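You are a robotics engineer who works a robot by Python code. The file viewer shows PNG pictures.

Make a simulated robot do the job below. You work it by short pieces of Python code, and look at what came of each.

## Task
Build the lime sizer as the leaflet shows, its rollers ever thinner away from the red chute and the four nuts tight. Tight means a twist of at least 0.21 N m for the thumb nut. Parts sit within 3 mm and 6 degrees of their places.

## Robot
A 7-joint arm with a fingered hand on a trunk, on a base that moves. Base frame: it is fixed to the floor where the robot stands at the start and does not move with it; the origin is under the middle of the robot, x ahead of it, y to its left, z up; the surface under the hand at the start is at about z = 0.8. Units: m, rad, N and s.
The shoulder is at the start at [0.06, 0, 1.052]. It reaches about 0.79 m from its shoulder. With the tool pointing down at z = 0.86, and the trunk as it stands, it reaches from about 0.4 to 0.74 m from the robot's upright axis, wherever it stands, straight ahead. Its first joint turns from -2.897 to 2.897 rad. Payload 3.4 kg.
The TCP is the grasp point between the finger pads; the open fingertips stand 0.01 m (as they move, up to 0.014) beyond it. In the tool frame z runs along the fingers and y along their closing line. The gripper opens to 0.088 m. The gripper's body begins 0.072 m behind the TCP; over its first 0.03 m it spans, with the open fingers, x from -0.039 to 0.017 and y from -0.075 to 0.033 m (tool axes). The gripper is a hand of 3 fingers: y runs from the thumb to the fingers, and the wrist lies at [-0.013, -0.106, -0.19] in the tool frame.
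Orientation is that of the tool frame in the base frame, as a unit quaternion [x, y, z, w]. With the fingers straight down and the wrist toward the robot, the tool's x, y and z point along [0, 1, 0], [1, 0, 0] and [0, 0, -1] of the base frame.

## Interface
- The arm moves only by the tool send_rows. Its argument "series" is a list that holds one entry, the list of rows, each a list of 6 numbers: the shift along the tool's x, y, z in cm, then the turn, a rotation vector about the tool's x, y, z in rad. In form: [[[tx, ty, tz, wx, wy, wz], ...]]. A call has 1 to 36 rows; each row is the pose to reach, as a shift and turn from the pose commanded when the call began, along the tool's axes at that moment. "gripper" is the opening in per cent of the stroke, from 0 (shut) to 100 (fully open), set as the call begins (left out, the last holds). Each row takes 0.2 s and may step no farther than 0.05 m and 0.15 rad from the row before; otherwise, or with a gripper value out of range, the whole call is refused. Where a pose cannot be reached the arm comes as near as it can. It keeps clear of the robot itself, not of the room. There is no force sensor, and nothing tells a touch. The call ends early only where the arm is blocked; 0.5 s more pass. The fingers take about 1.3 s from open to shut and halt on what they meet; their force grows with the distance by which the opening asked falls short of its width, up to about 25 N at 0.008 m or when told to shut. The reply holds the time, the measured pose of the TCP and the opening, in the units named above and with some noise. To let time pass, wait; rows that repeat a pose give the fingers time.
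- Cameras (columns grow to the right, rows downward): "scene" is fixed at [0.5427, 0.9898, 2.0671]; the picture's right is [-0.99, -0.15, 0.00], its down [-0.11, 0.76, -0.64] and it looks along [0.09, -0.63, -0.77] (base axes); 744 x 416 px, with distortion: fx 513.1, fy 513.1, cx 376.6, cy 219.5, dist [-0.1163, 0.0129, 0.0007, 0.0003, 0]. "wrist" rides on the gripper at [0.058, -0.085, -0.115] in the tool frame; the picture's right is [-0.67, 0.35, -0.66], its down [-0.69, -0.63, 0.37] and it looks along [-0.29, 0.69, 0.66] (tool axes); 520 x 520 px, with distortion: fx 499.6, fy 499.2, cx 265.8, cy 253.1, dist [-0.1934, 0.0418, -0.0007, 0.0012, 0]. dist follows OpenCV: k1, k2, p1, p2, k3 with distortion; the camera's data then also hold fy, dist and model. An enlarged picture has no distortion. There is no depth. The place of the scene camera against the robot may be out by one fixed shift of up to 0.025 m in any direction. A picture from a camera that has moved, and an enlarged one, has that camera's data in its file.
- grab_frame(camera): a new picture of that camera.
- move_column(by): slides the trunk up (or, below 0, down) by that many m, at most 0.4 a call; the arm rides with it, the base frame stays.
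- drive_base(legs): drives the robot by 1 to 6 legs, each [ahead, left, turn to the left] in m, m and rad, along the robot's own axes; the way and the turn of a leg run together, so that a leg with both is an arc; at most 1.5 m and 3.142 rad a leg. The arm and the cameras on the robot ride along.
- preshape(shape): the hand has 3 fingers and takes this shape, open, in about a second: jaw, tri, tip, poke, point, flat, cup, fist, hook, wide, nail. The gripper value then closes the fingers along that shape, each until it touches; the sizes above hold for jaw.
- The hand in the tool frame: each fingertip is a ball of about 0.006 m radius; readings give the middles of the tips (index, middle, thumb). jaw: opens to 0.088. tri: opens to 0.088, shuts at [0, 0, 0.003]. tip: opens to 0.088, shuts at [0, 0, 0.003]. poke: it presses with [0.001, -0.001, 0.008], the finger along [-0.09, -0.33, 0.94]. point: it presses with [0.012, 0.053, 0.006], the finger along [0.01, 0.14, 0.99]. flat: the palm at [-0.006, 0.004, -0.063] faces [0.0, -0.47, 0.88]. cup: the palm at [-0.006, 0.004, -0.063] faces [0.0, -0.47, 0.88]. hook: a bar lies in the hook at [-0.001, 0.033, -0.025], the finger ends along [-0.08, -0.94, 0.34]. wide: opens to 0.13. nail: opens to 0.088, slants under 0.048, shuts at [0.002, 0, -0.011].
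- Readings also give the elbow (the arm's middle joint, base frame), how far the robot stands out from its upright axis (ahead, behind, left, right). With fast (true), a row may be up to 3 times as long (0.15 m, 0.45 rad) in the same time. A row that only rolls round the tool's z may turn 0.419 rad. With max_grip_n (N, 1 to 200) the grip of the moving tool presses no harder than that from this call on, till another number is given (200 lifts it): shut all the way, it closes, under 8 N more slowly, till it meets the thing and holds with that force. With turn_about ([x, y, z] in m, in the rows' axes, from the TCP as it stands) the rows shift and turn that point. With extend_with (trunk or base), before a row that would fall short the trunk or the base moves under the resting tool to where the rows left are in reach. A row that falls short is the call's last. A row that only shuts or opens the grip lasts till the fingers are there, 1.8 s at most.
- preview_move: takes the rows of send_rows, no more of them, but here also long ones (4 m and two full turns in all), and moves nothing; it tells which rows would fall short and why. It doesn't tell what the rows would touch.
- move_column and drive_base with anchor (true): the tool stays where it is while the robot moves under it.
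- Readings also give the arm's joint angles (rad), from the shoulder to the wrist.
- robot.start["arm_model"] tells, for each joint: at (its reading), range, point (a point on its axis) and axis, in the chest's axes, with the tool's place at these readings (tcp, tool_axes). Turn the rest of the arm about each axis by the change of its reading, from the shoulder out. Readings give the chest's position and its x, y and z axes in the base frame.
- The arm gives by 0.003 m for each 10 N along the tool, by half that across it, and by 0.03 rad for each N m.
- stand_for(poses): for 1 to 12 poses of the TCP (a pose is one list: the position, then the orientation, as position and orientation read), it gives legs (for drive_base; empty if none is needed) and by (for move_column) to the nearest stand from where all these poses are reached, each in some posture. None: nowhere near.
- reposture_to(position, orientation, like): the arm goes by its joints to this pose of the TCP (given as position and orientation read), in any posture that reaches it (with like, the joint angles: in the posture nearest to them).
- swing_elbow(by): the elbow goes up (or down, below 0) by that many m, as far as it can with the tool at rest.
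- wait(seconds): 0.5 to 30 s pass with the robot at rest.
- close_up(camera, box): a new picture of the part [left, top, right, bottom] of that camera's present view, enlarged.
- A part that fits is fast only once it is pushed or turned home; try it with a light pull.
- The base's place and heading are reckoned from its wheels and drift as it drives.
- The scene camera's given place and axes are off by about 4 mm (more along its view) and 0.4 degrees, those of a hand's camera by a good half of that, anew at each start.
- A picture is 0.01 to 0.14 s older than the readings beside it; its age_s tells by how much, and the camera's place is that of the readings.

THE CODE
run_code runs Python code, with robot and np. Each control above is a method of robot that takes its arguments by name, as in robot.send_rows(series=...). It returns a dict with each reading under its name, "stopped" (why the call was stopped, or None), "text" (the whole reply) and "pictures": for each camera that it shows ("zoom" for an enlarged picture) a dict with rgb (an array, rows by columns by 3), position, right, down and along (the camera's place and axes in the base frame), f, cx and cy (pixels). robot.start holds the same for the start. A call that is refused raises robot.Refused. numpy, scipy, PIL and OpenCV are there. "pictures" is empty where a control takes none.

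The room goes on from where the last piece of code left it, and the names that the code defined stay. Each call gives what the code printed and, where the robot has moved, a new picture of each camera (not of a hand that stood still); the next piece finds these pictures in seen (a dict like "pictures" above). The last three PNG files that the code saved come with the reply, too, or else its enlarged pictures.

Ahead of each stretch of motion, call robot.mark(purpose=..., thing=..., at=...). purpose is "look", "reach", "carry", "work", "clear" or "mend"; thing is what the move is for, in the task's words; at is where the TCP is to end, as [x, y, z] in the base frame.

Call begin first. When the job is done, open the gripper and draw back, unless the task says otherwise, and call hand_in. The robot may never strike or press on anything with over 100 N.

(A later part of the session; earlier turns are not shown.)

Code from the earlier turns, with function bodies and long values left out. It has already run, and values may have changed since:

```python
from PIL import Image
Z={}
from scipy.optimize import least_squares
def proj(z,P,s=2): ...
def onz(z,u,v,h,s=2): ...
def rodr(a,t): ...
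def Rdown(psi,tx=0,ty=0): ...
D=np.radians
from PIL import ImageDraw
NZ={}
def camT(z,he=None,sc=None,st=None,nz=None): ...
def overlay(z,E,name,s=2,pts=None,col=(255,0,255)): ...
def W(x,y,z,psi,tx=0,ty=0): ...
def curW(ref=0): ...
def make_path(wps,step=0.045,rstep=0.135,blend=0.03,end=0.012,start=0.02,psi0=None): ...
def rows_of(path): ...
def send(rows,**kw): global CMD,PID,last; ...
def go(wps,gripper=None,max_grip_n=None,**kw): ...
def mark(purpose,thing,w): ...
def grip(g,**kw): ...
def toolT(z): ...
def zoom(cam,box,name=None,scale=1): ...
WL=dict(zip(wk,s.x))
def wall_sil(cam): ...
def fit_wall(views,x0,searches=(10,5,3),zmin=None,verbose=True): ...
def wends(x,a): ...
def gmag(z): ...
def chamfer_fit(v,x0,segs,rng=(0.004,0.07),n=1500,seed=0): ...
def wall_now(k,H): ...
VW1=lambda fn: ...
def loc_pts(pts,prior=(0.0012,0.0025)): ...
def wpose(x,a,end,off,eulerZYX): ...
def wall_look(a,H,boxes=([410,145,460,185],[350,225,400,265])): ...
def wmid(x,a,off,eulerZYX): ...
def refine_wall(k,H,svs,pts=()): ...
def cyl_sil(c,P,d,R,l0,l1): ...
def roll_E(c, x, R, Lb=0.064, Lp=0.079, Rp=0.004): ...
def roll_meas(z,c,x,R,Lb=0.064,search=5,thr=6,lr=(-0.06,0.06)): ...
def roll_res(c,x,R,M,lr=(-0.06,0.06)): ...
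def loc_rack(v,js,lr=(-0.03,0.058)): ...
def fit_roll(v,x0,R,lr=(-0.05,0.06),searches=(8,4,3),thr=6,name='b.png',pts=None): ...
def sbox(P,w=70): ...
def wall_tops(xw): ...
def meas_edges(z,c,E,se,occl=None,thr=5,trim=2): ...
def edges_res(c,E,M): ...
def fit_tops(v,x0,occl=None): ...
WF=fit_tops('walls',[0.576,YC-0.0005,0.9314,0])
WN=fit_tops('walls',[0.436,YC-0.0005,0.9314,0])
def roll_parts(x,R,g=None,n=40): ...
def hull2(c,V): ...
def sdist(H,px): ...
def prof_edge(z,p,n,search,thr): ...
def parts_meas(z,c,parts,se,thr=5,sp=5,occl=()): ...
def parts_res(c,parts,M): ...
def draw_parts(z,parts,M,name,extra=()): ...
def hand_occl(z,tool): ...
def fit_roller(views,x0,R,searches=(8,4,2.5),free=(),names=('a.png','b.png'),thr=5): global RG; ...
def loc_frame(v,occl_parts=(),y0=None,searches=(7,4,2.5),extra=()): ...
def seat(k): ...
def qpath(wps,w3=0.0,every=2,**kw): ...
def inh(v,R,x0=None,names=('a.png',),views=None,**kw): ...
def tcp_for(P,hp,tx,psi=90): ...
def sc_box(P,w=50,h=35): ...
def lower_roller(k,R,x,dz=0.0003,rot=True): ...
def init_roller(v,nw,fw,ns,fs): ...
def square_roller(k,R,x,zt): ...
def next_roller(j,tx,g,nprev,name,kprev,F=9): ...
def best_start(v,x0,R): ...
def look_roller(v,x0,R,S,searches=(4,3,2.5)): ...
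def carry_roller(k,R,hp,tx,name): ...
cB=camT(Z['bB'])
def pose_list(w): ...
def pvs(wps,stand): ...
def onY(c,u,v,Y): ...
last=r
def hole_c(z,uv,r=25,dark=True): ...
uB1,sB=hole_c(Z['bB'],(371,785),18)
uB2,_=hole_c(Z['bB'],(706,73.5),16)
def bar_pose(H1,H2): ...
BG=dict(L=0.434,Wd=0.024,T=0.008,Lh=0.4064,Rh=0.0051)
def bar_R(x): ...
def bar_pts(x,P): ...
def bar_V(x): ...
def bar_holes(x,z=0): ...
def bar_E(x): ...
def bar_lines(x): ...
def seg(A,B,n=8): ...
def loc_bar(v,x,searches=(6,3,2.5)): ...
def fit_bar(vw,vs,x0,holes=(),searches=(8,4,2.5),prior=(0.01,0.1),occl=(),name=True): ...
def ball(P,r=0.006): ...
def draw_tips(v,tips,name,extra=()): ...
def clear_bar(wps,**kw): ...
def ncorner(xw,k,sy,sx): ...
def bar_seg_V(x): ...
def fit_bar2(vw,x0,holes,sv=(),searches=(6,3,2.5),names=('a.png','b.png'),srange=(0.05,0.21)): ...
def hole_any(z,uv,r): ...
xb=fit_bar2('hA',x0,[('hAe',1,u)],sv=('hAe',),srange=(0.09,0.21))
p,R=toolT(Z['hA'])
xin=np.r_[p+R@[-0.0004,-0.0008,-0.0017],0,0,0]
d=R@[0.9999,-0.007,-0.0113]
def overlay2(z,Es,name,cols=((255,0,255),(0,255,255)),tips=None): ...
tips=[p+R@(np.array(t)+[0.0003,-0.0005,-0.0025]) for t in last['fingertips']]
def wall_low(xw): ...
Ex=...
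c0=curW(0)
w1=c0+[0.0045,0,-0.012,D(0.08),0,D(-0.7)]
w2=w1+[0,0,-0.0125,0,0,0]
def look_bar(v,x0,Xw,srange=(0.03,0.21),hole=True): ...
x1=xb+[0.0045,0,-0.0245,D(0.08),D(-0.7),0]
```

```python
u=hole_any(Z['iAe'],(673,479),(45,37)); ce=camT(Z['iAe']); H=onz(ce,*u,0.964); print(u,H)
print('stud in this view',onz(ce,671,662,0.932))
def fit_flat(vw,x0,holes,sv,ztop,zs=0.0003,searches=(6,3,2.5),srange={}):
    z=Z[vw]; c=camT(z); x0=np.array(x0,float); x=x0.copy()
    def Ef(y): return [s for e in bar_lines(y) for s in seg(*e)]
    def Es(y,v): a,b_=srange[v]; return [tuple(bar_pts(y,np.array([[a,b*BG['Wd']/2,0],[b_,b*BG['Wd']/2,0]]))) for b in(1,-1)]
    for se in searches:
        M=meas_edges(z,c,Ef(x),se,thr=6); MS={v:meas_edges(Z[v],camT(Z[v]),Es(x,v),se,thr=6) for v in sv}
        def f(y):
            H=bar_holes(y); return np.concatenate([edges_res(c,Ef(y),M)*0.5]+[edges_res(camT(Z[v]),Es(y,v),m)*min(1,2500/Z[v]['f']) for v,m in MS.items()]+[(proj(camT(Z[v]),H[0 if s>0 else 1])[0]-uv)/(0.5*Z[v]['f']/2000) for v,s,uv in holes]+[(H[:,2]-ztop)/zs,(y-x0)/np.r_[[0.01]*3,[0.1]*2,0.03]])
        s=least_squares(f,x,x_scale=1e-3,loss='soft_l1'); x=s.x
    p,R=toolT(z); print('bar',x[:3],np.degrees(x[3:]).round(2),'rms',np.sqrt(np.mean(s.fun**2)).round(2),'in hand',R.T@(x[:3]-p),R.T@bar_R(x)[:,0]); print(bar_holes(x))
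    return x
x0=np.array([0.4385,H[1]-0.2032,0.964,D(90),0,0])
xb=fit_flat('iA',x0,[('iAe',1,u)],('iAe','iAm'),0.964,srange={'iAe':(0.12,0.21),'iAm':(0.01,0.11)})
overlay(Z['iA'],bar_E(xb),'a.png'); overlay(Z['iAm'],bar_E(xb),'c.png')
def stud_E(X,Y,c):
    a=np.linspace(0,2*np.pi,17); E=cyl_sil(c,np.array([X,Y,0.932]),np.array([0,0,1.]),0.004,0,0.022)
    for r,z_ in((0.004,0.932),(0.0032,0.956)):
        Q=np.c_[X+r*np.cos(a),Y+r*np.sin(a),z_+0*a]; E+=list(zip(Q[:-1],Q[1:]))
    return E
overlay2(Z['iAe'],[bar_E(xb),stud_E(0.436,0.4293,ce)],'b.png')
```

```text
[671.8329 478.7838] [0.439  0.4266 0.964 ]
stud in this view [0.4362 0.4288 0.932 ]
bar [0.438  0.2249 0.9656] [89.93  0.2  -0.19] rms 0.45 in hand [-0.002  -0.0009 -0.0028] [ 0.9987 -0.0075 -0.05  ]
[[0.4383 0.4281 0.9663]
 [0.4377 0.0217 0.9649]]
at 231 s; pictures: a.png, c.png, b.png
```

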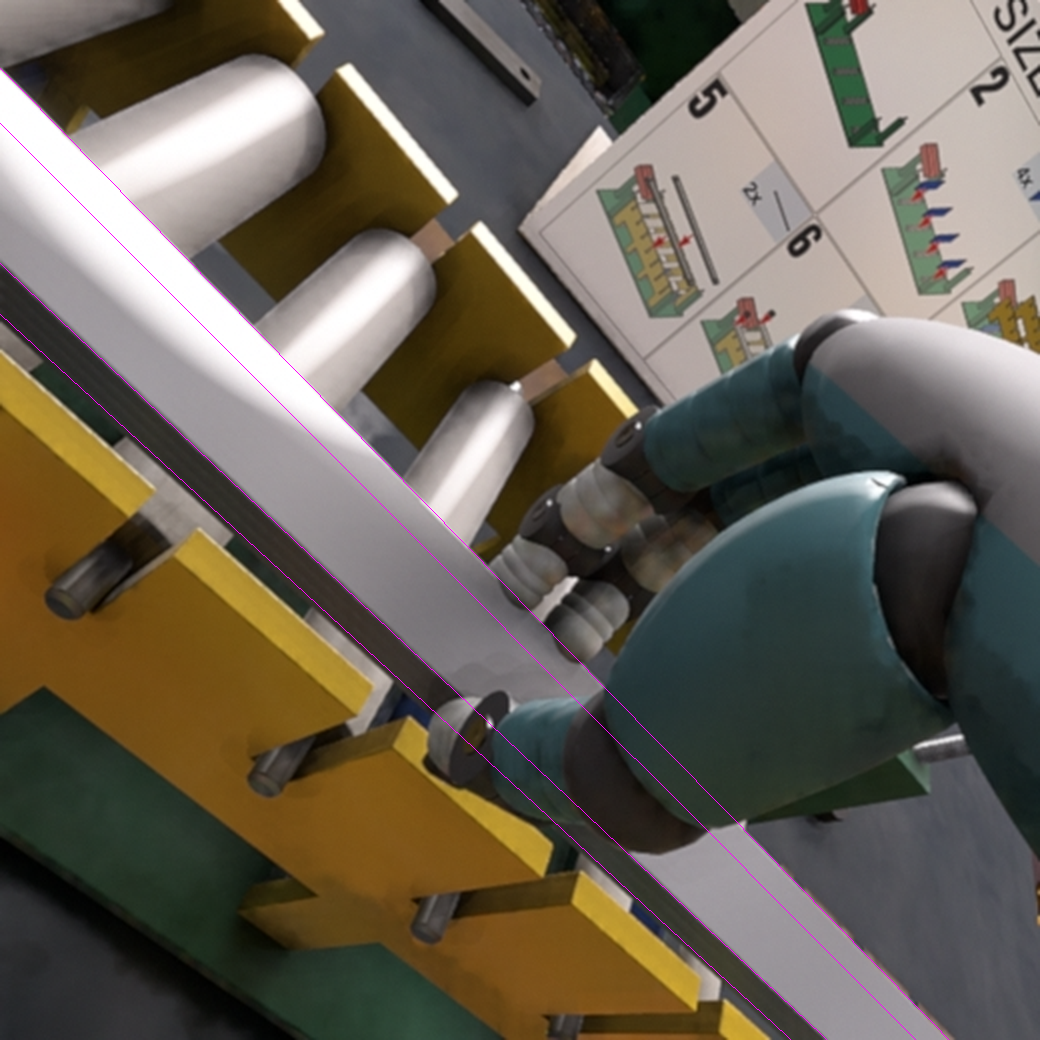

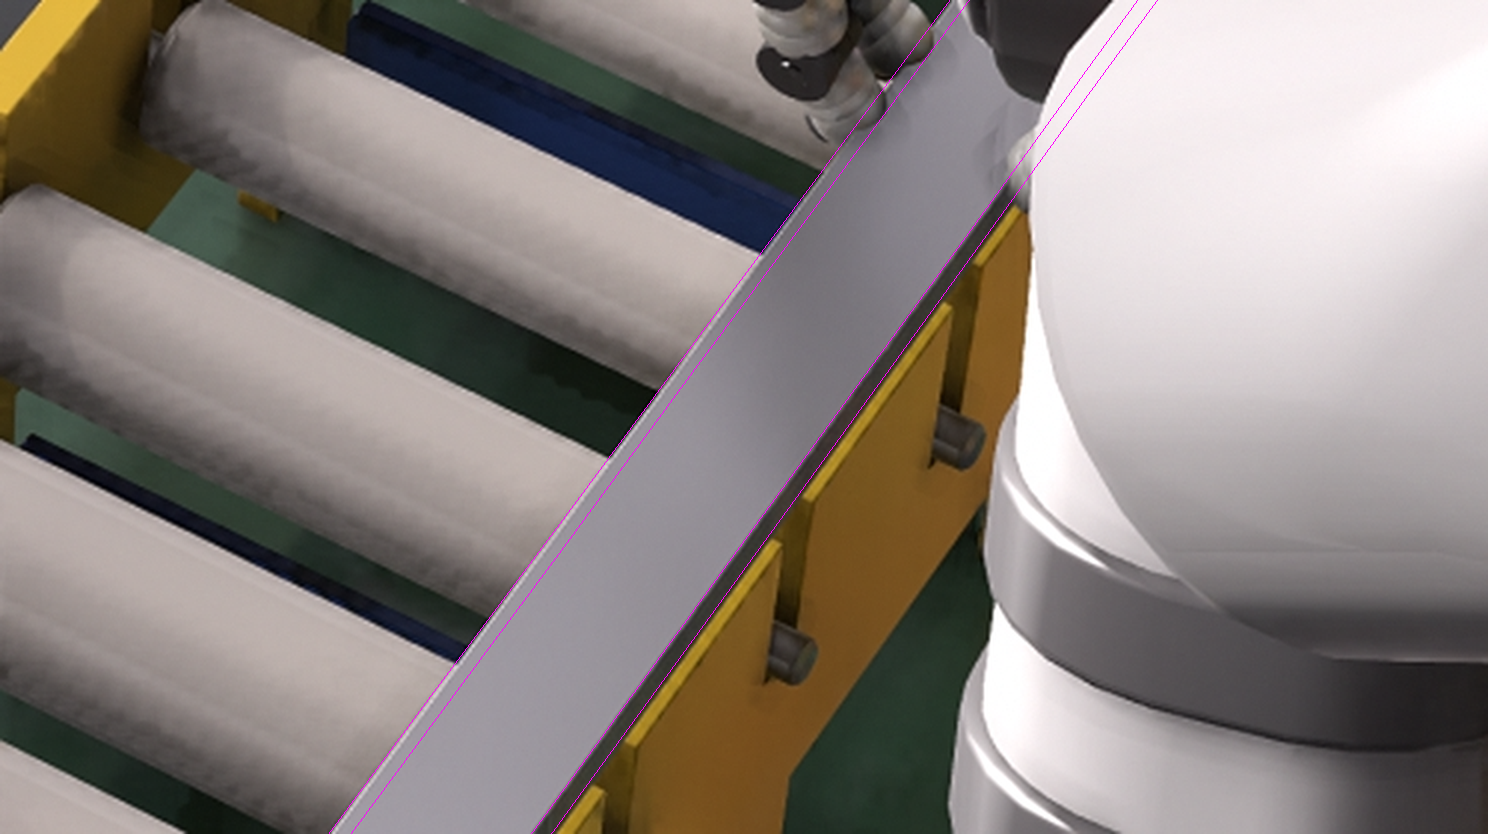

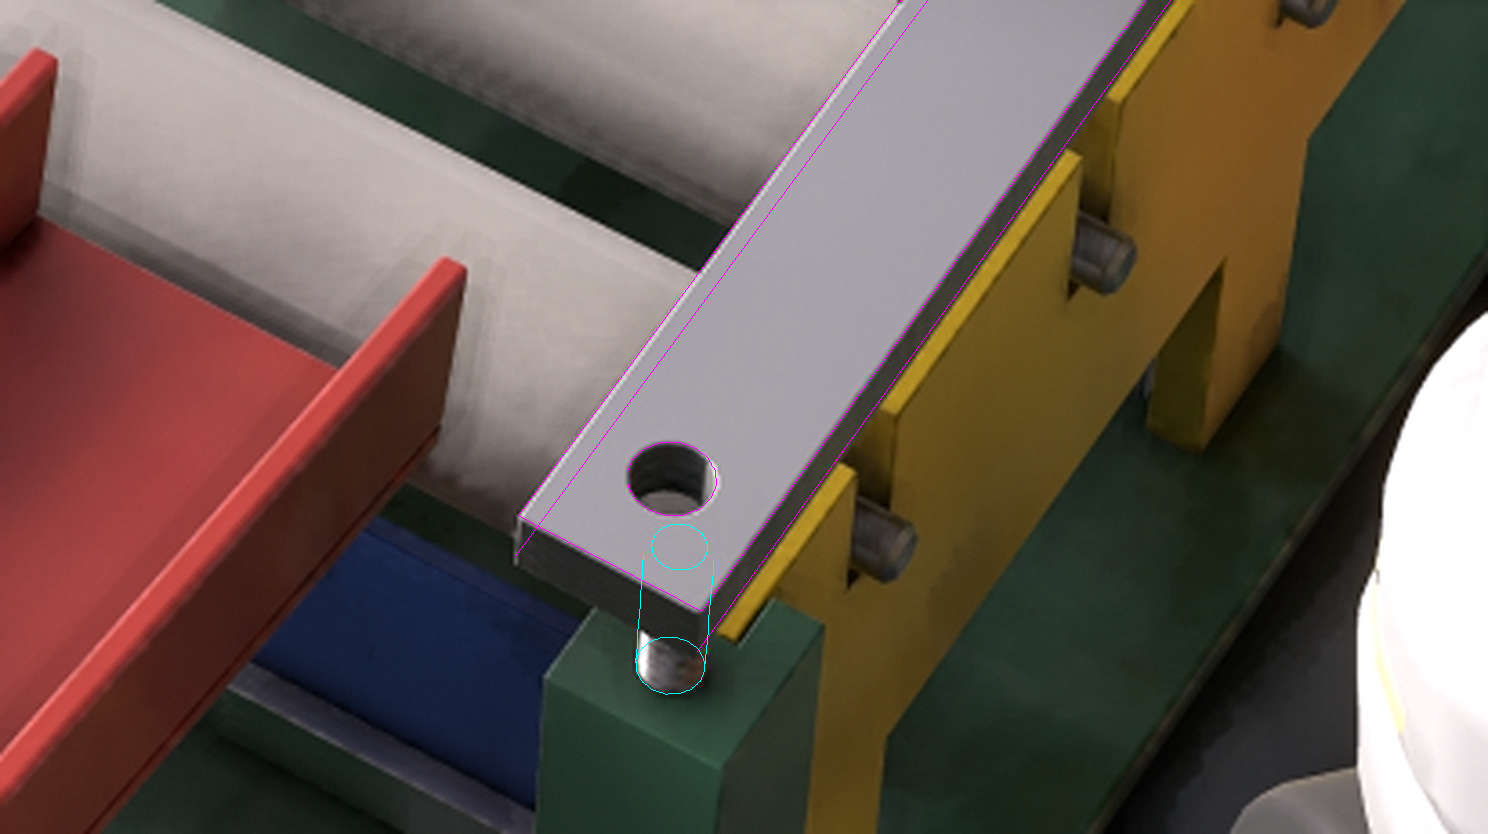

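```python
BG.update(T=0.010,Lh=0.4058,L=0.4332)
c0=curW(0)
w1=c0+[-0.0005,0.0002,0.0028,0,0,0]; w2=c0+[-0.0021,0.0010,0.0028,0,0,0]; w3=w2+[0,0,-0.0055,0,0,D(1.0)]
send(rows_of([w1,w2,w2,(w2+w3)/2,w3])); print(last['fingertips'])
x1=xb+[-0.0021,0.001,-0.005,0,0,0]
look_bar('iA2',x1,0.436)
```

```text
t 232.0 stopped None meas [0.4357 0.2269 0.9557] [-0.65 -3.07 -1.79] cmd [0.4362 0.2267 0.9558] [-0.41 -3.   -1.5 ] gap 0.0176 q [0.77, 0.195, -0.658, 2.236, 1.094, 0.937, -2.171] trunk 0.025
[[0.0049, 0.0151, 0.0029], [-0.0096, 0.0151, 0.0026], [-0.001, -0.0157, 0.0031]]
cam in tool [ 0.0585 -0.0858 -0.1148] [ 0.0023  0.0012 -0.0001]
nz [ 0.0002  0.0002  0.0002 -0.0001 -0.0004  0.0004] rms 0.59 254 tool [0.4367 0.2272 0.9559] [-0.56 -3.22 -1.8 ] tool-cmd [0.0005 0.0005 0.0001]
at 232 s; pictures: scene, wrist, a.png, b.png
```

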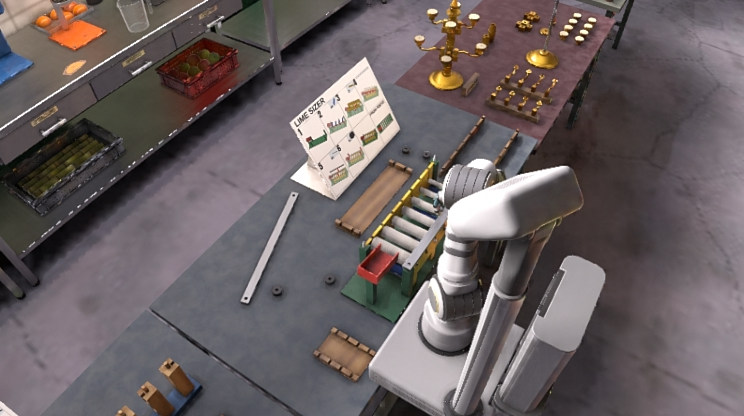

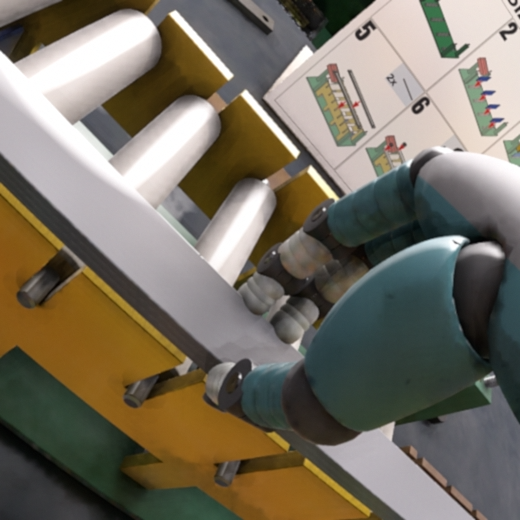

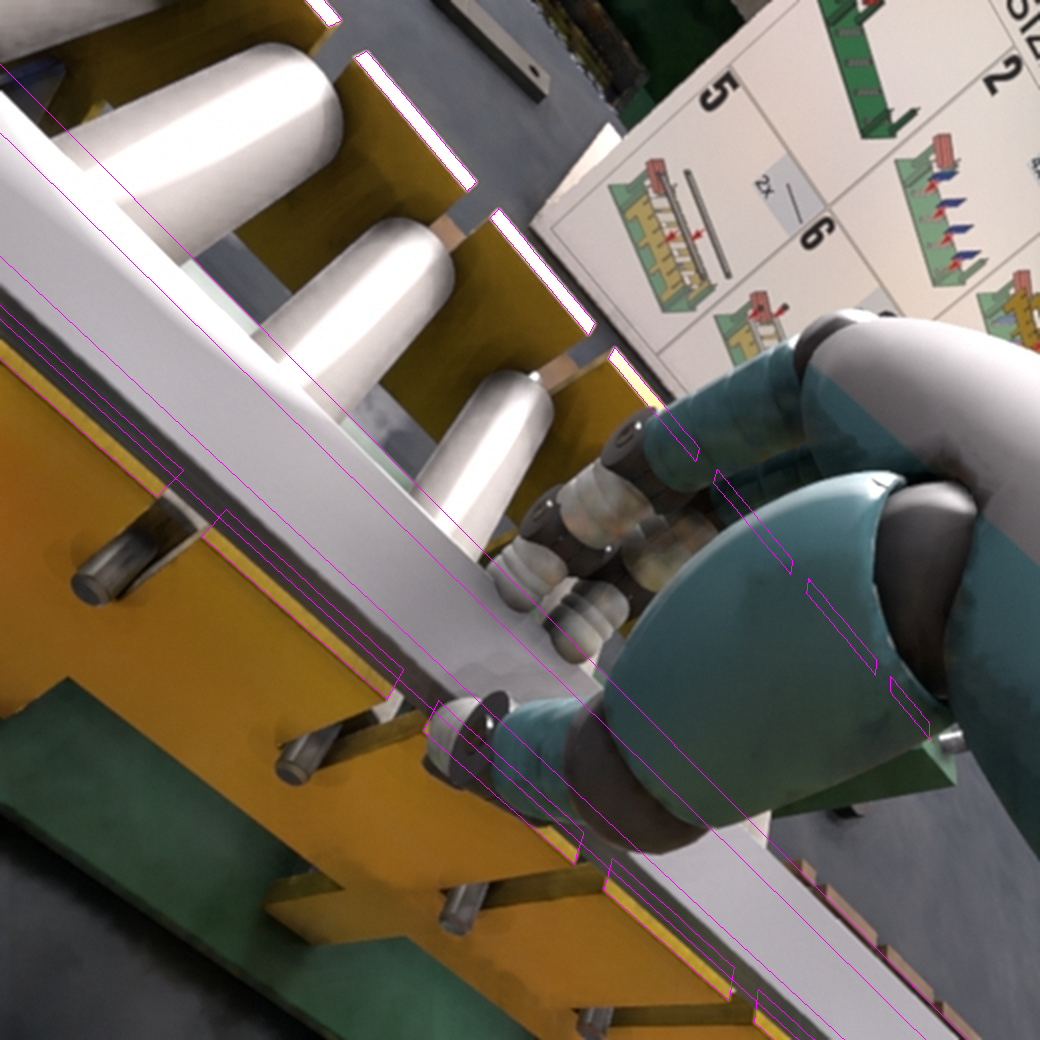

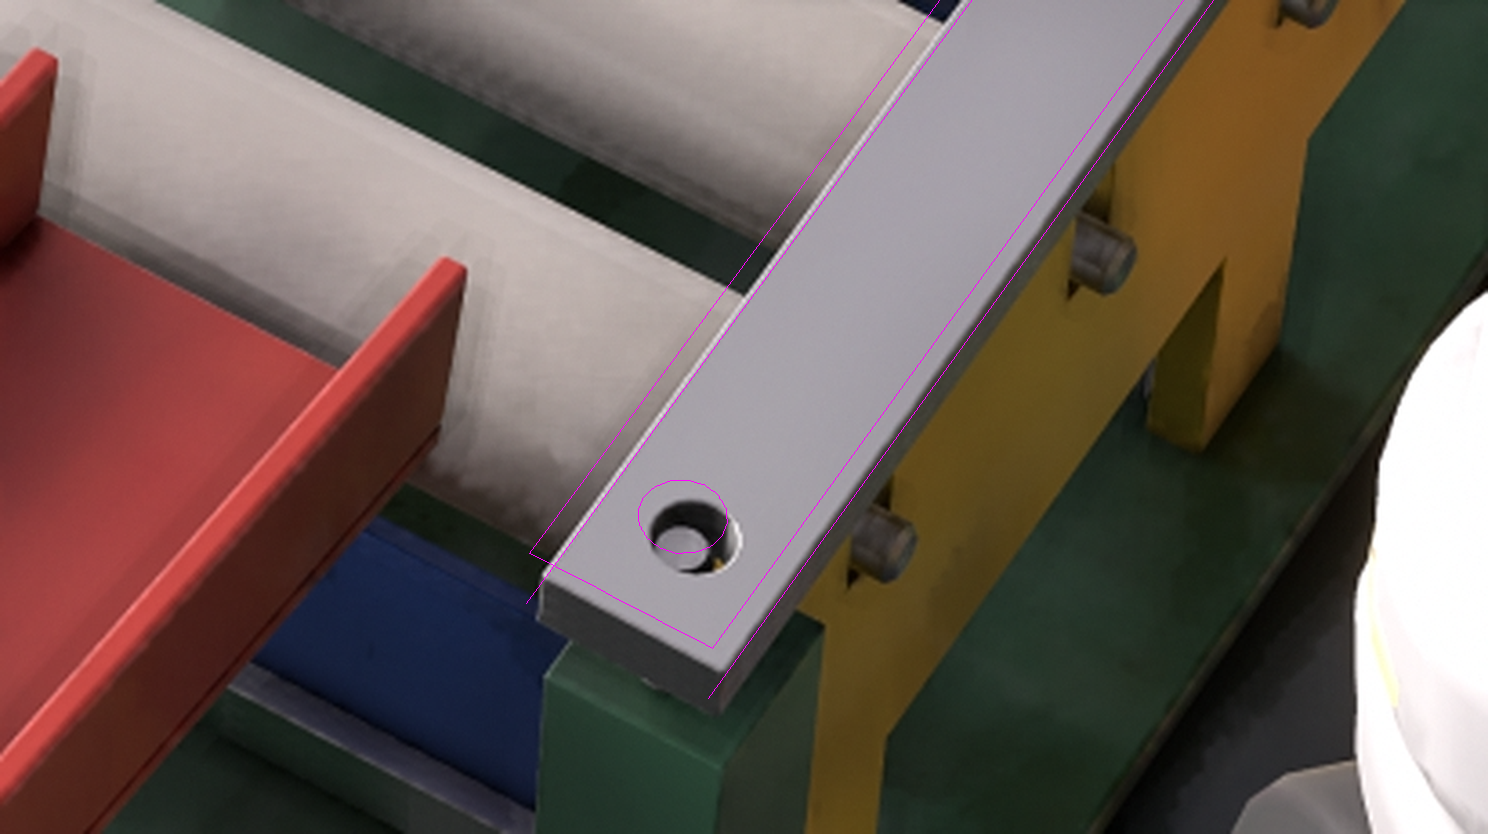

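```python
c0=curW(0); w=c0+[0.0002,0,-0.0188,0,0,D(0.5)]
go([w],start=0.005,end=0.003,step=0.007); print(last['fingertips'])
x1=np.array([0.436,0.2264,0.942,D(90),0,0])
look_bar('sA',x1,0.436)
```

```text
4 rows
t 233.0 stopped None meas [0.4354 0.2279 0.939 ] [-0.65 -2.9  -1.41] cmd [0.4364 0.2267 0.937 ] [-0.41 -3.   -1.  ] gap 0.0177 q [0.785, 0.251, -0.641, 2.241, 1.154, 0.934, -2.232] trunk 0.025
[[0.0049, 0.0151, 0.0029], [-0.0096, 0.0151, 0.0026], [-0.0005, -0.0164, 0.0018]]
cam in tool [ 0.059  -0.0852 -0.1145] [ 0.0015  0.0007 -0.0012]
nz [ 0.0007  0.0002  0.0004 -0.0008 -0.0017 -0.0031] rms 0.47 178 tool [0.4373 0.2286 0.9391] [-0.74 -3.06 -1.51] tool-cmd [0.0009 0.0019 0.0021]
at 233 s; pictures: scene, wrist, a.png, b.png
```

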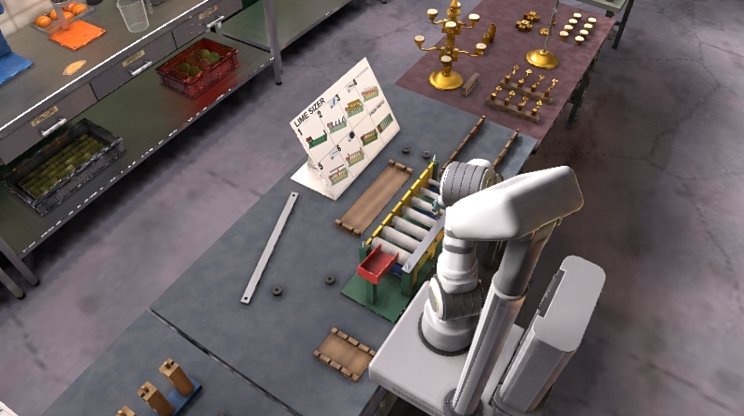

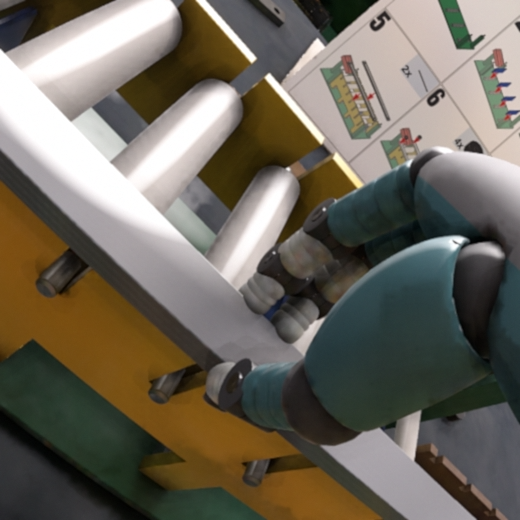

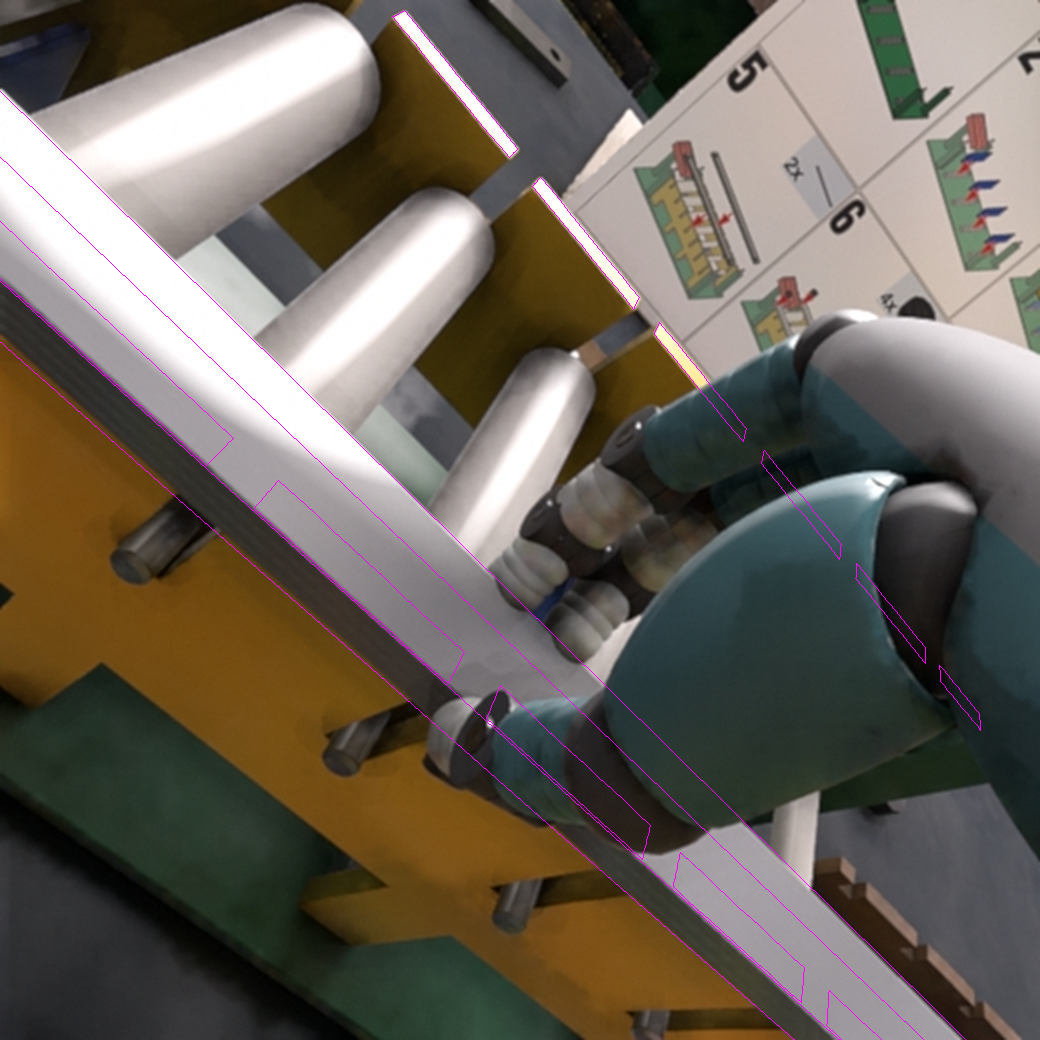

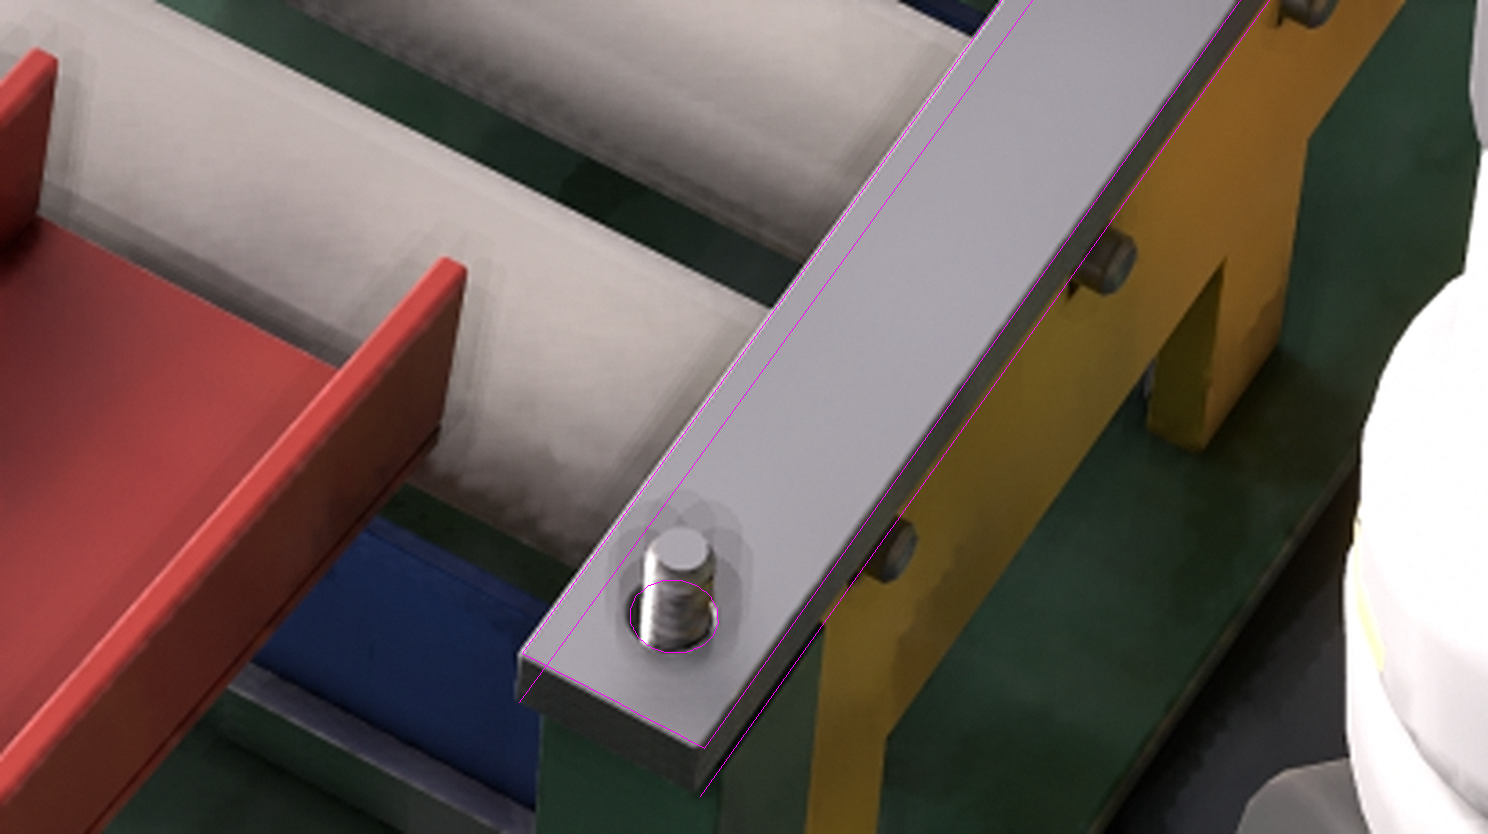

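```python
h=0.8153; B1=onz(cB,*uB1,h); B2=onz(cB,*uB2,h); xB=bar_pose(B1,B2); print(xB,np.linalg.norm(B1-B2))
psiB=np.degrees(xB[3])-90
wgB=W(*(xB[:2]+0.0008*Rdown(D(psiB))[:2,0]),0.8097,psiB,-3)
c0=curW(0)
wps=[c0+[0,0,0.04,0,0,D(1)],W(0.64,0.33,0.975,8,-3),wgB+[-0.015,-0.01,0.075,0,0,0],wgB+[0,0,0.023,0,0,0]]
kw=dict(start=0.008,end=0.008,blend=[0.02,0.06,0.04],step=0.048)
t=robot.preview_move(series=[rows_of(make_path(wps,**kw))])['text']; print(t)
if 'every row is in reach' in t:
    mark('clear','first grey bar',wps[0]); send(rows_of([c0+[0,0,0.002,0,0,0]]*2),gripper=40)
    mark('reach','second grey bar',wgB); go(wps,**kw)
    Z['pB']=zoom('wrist',[0,0,520,520]); loc_bar('pB',xB); overlay(Z['pB'],bar_E(xB),'a.png')
    Z['pBs']=zoom('scene',[230,170,500,300]); overlay(Z['pBs'],bar_E(x1),'b.png')
```

```text
[0.8746 0.4991 0.8153 1.9002 0.     0.    ] 0.40578907566335953
every row is in reach
fingertips at the last pose, as now bent (base frame): [[1.015, 0.081, 0.83], [1.013, 0.066, 0.83], [0.984, 0.079, 0.829]]
t 234.0 stopped None meas [0.4349 0.2269 0.9386] [-0.65 -2.9  -1.41] cmd [0.4364 0.2267 0.939 ] [-0.41 -3.   -1.  ] gap 0.028 q [0.787, 0.251, -0.642, 2.243, 1.152, 0.934, -2.234] trunk 0.025
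18 rows
t 238.9 stopped None meas [0.874  0.4992 0.8322] [19.02 -3.09 -0.16] cmd [0.8744 0.4999 0.8327] [18.87 -3.    0.  ] gap 0.0326 q [0.047, 1.089, -0.185, 1.169, 1.138, 0.461, -1.347] trunk 0.025
cam in tool [ 0.0594 -0.0846 -0.1146] [-0.0003  0.0012 -0.0008]
nz [-0.0011 -0.0002  0.0029  0.     -0.0004  0.0006] rms 0.2 164 tool [0.8743 0.5002 0.8349] [19.05 -3.13 -0.25] tool-cmd [-0.0001  0.0003  0.0022] bar in tool [-0.001  -0.0011  0.0196]
at 239 s; pictures: scene, wrist, a.png, b.png
```

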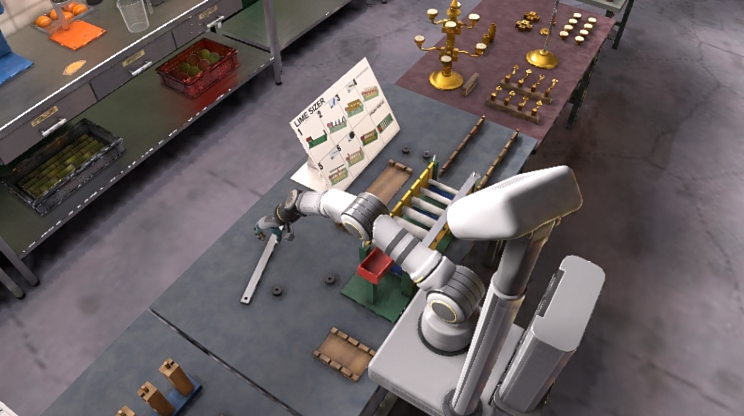

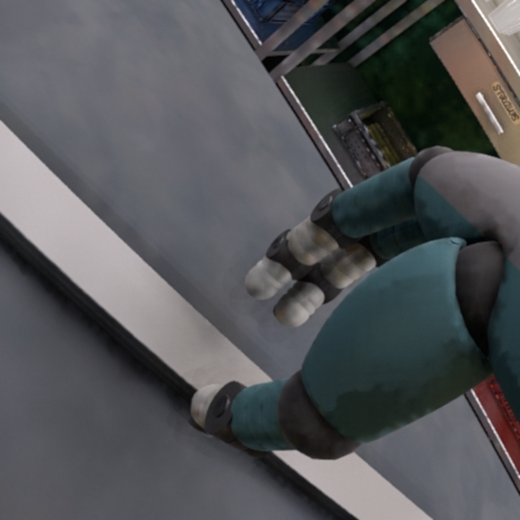

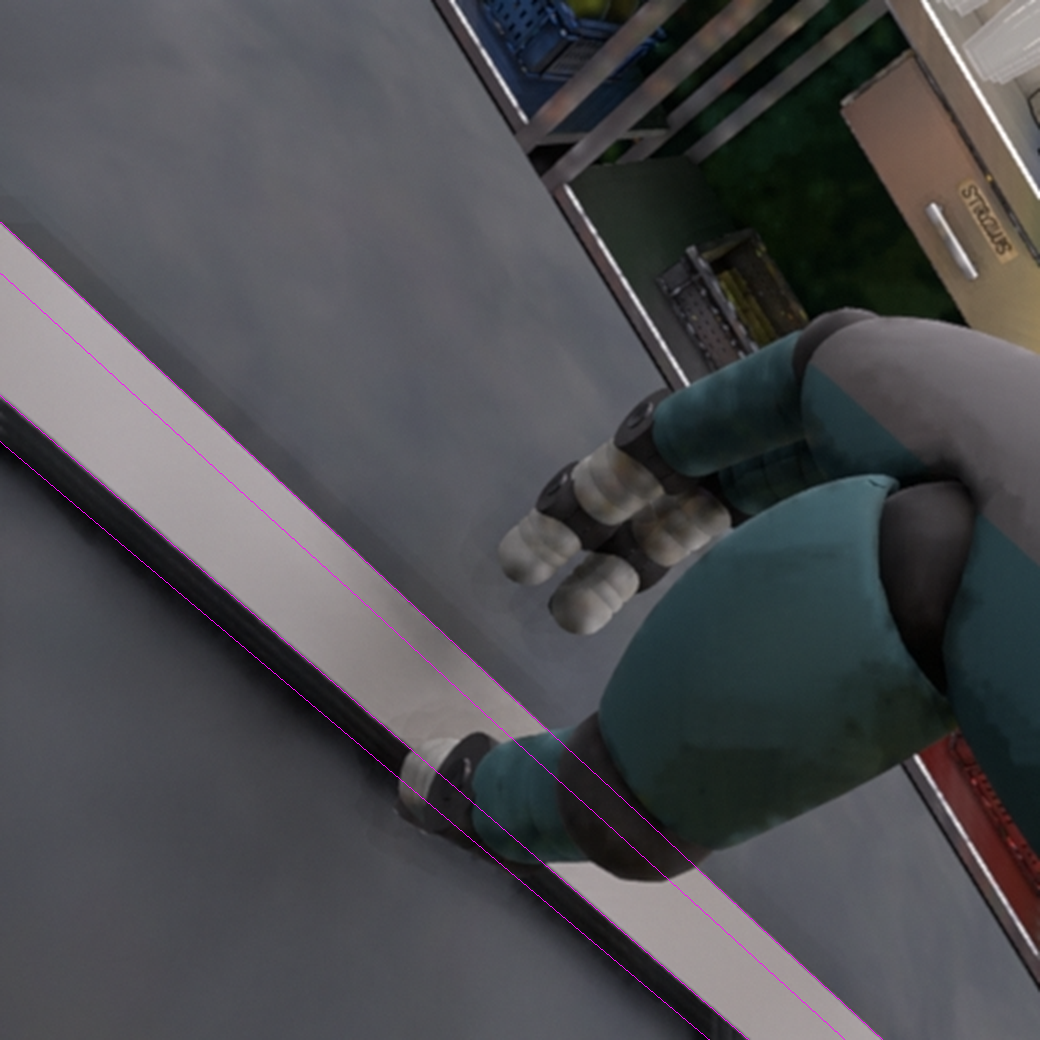

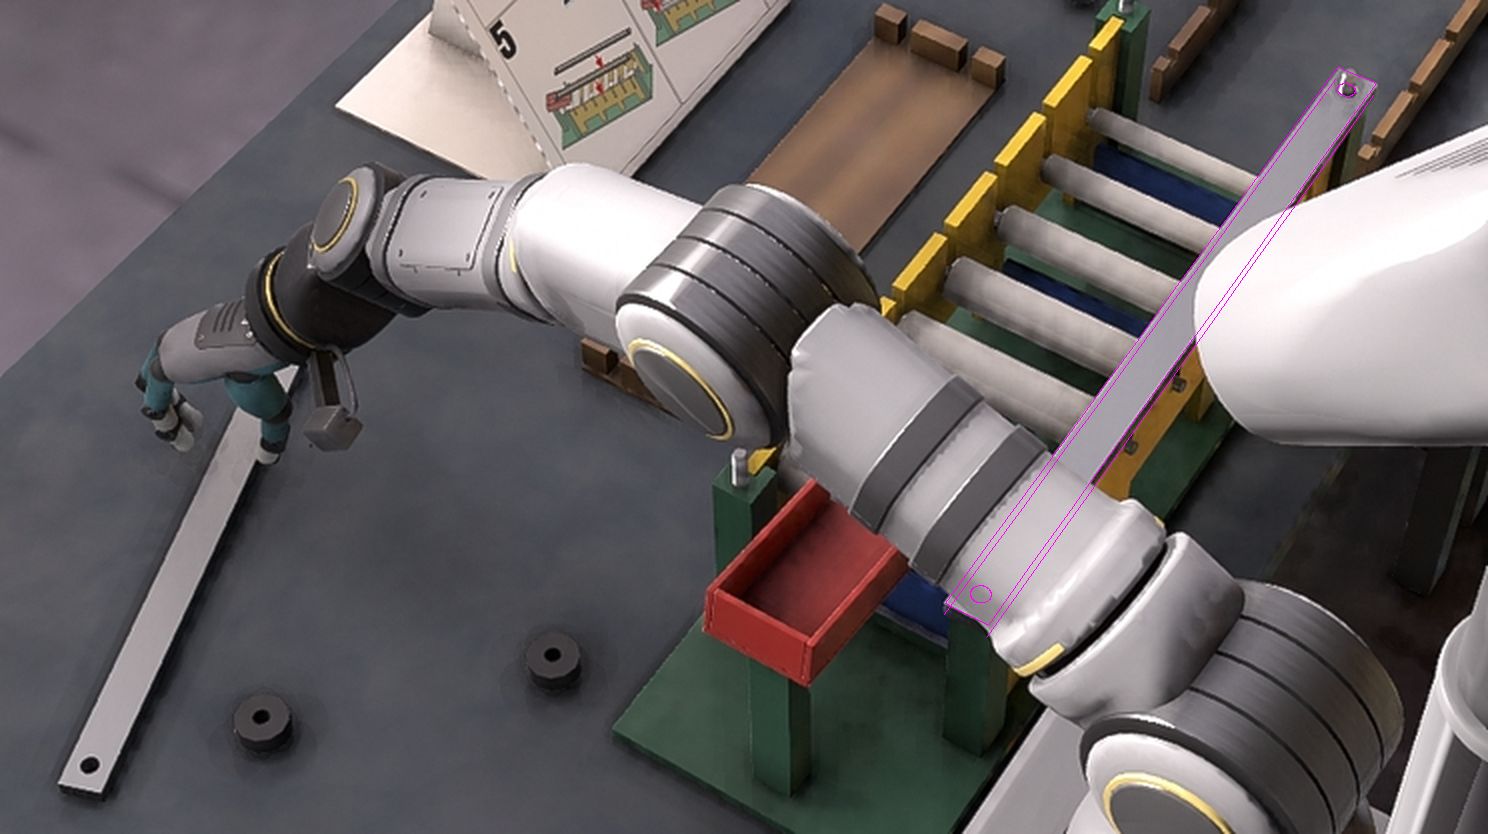

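```python
wg=wgB+[0,-0.0002,-0.0002,0,0,0]
go([wg],start=0.008,end=0.003,step=0.008)
grip(0,max_grip_n=18); print(last['fingertips'])
Z['gB']=zoom('wrist',[0,0,520,520]); Z['gBz']=zoom('wrist',[170,240,370,440],'b.png',2)
if 0.015<last['finger_gap']<0.024:
    mark('carry','second grey bar',W(0.576,0.2264,0.94,0))
    go([wg+[0,0,0.019,0,0,0]],start=0.003,end=0.005,step=0.006); print(last['fingertips'])
    Z['lB']=zoom('wrist',[0,0,520,520]); Z['lBs']=zoom('scene',[220,180,330,310],'a.png',2); Z['lBz']=zoom('wrist',[170,240,370,440],'c.png',2)
loc_bar('gB',xB)
```

```text
4 rows
t 240.0 stopped None meas [0.8746 0.5005 0.8127] [18.86 -3.09 -0.15] cmd [0.8744 0.4997 0.8095] [18.87 -3.    0.  ] gap 0.0328 q [0.068, 1.141, -0.152, 1.141, 1.155, 0.431, -1.388] trunk 0.025
t 241.4 stopped None meas [0.8746 0.5005 0.8123] [18.86 -3.02 -0.24] cmd [0.8744 0.4997 0.8095] [18.87 -3.    0.  ] gap 0.0171 q [0.066, 1.143, -0.154, 1.141, 1.154, 0.431, -1.384] trunk 0.025
[[0.0061, 0.0121, 0.0039], [-0.0089, 0.0136, 0.0026], [-0.0006, -0.0167, 0.0033]]
cam in tool [ 0.0601 -0.0852 -0.1143] [ 0.0008 -0.0004 -0.002 ]
5 rows
t 242.8 stopped None meas [0.8729 0.4988 0.829 ] [18.93 -3.02 -0.24] cmd [0.8744 0.4997 0.8285] [18.87 -3.    0.  ] gap 0.0153 q [0.058, 1.094, -0.169, 1.171, 1.133, 0.45, -1.356] trunk 0.025
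[[0.0037, 0.0125, 0.0042], [-0.0089, 0.0136, 0.0026], [0.0001, -0.0182, 0.0037]]
cam in tool [ 0.06   -0.0851 -0.1134] [ 0.0009 -0.0008 -0.0003]
nz [ 0.0001  0.      0.0024  0.0003 -0.0001 -0.0001] rms 0.2 181 tool [0.8752 0.5024 0.8141] [18.96 -3.01 -0.28] tool-cmd [ 0.0008  0.0027 -0.0144] bar in tool [-0.0029 -0.0015 -0.0013]
at 243 s; pictures: scene, wrist, b.png, a.png, c.png
```

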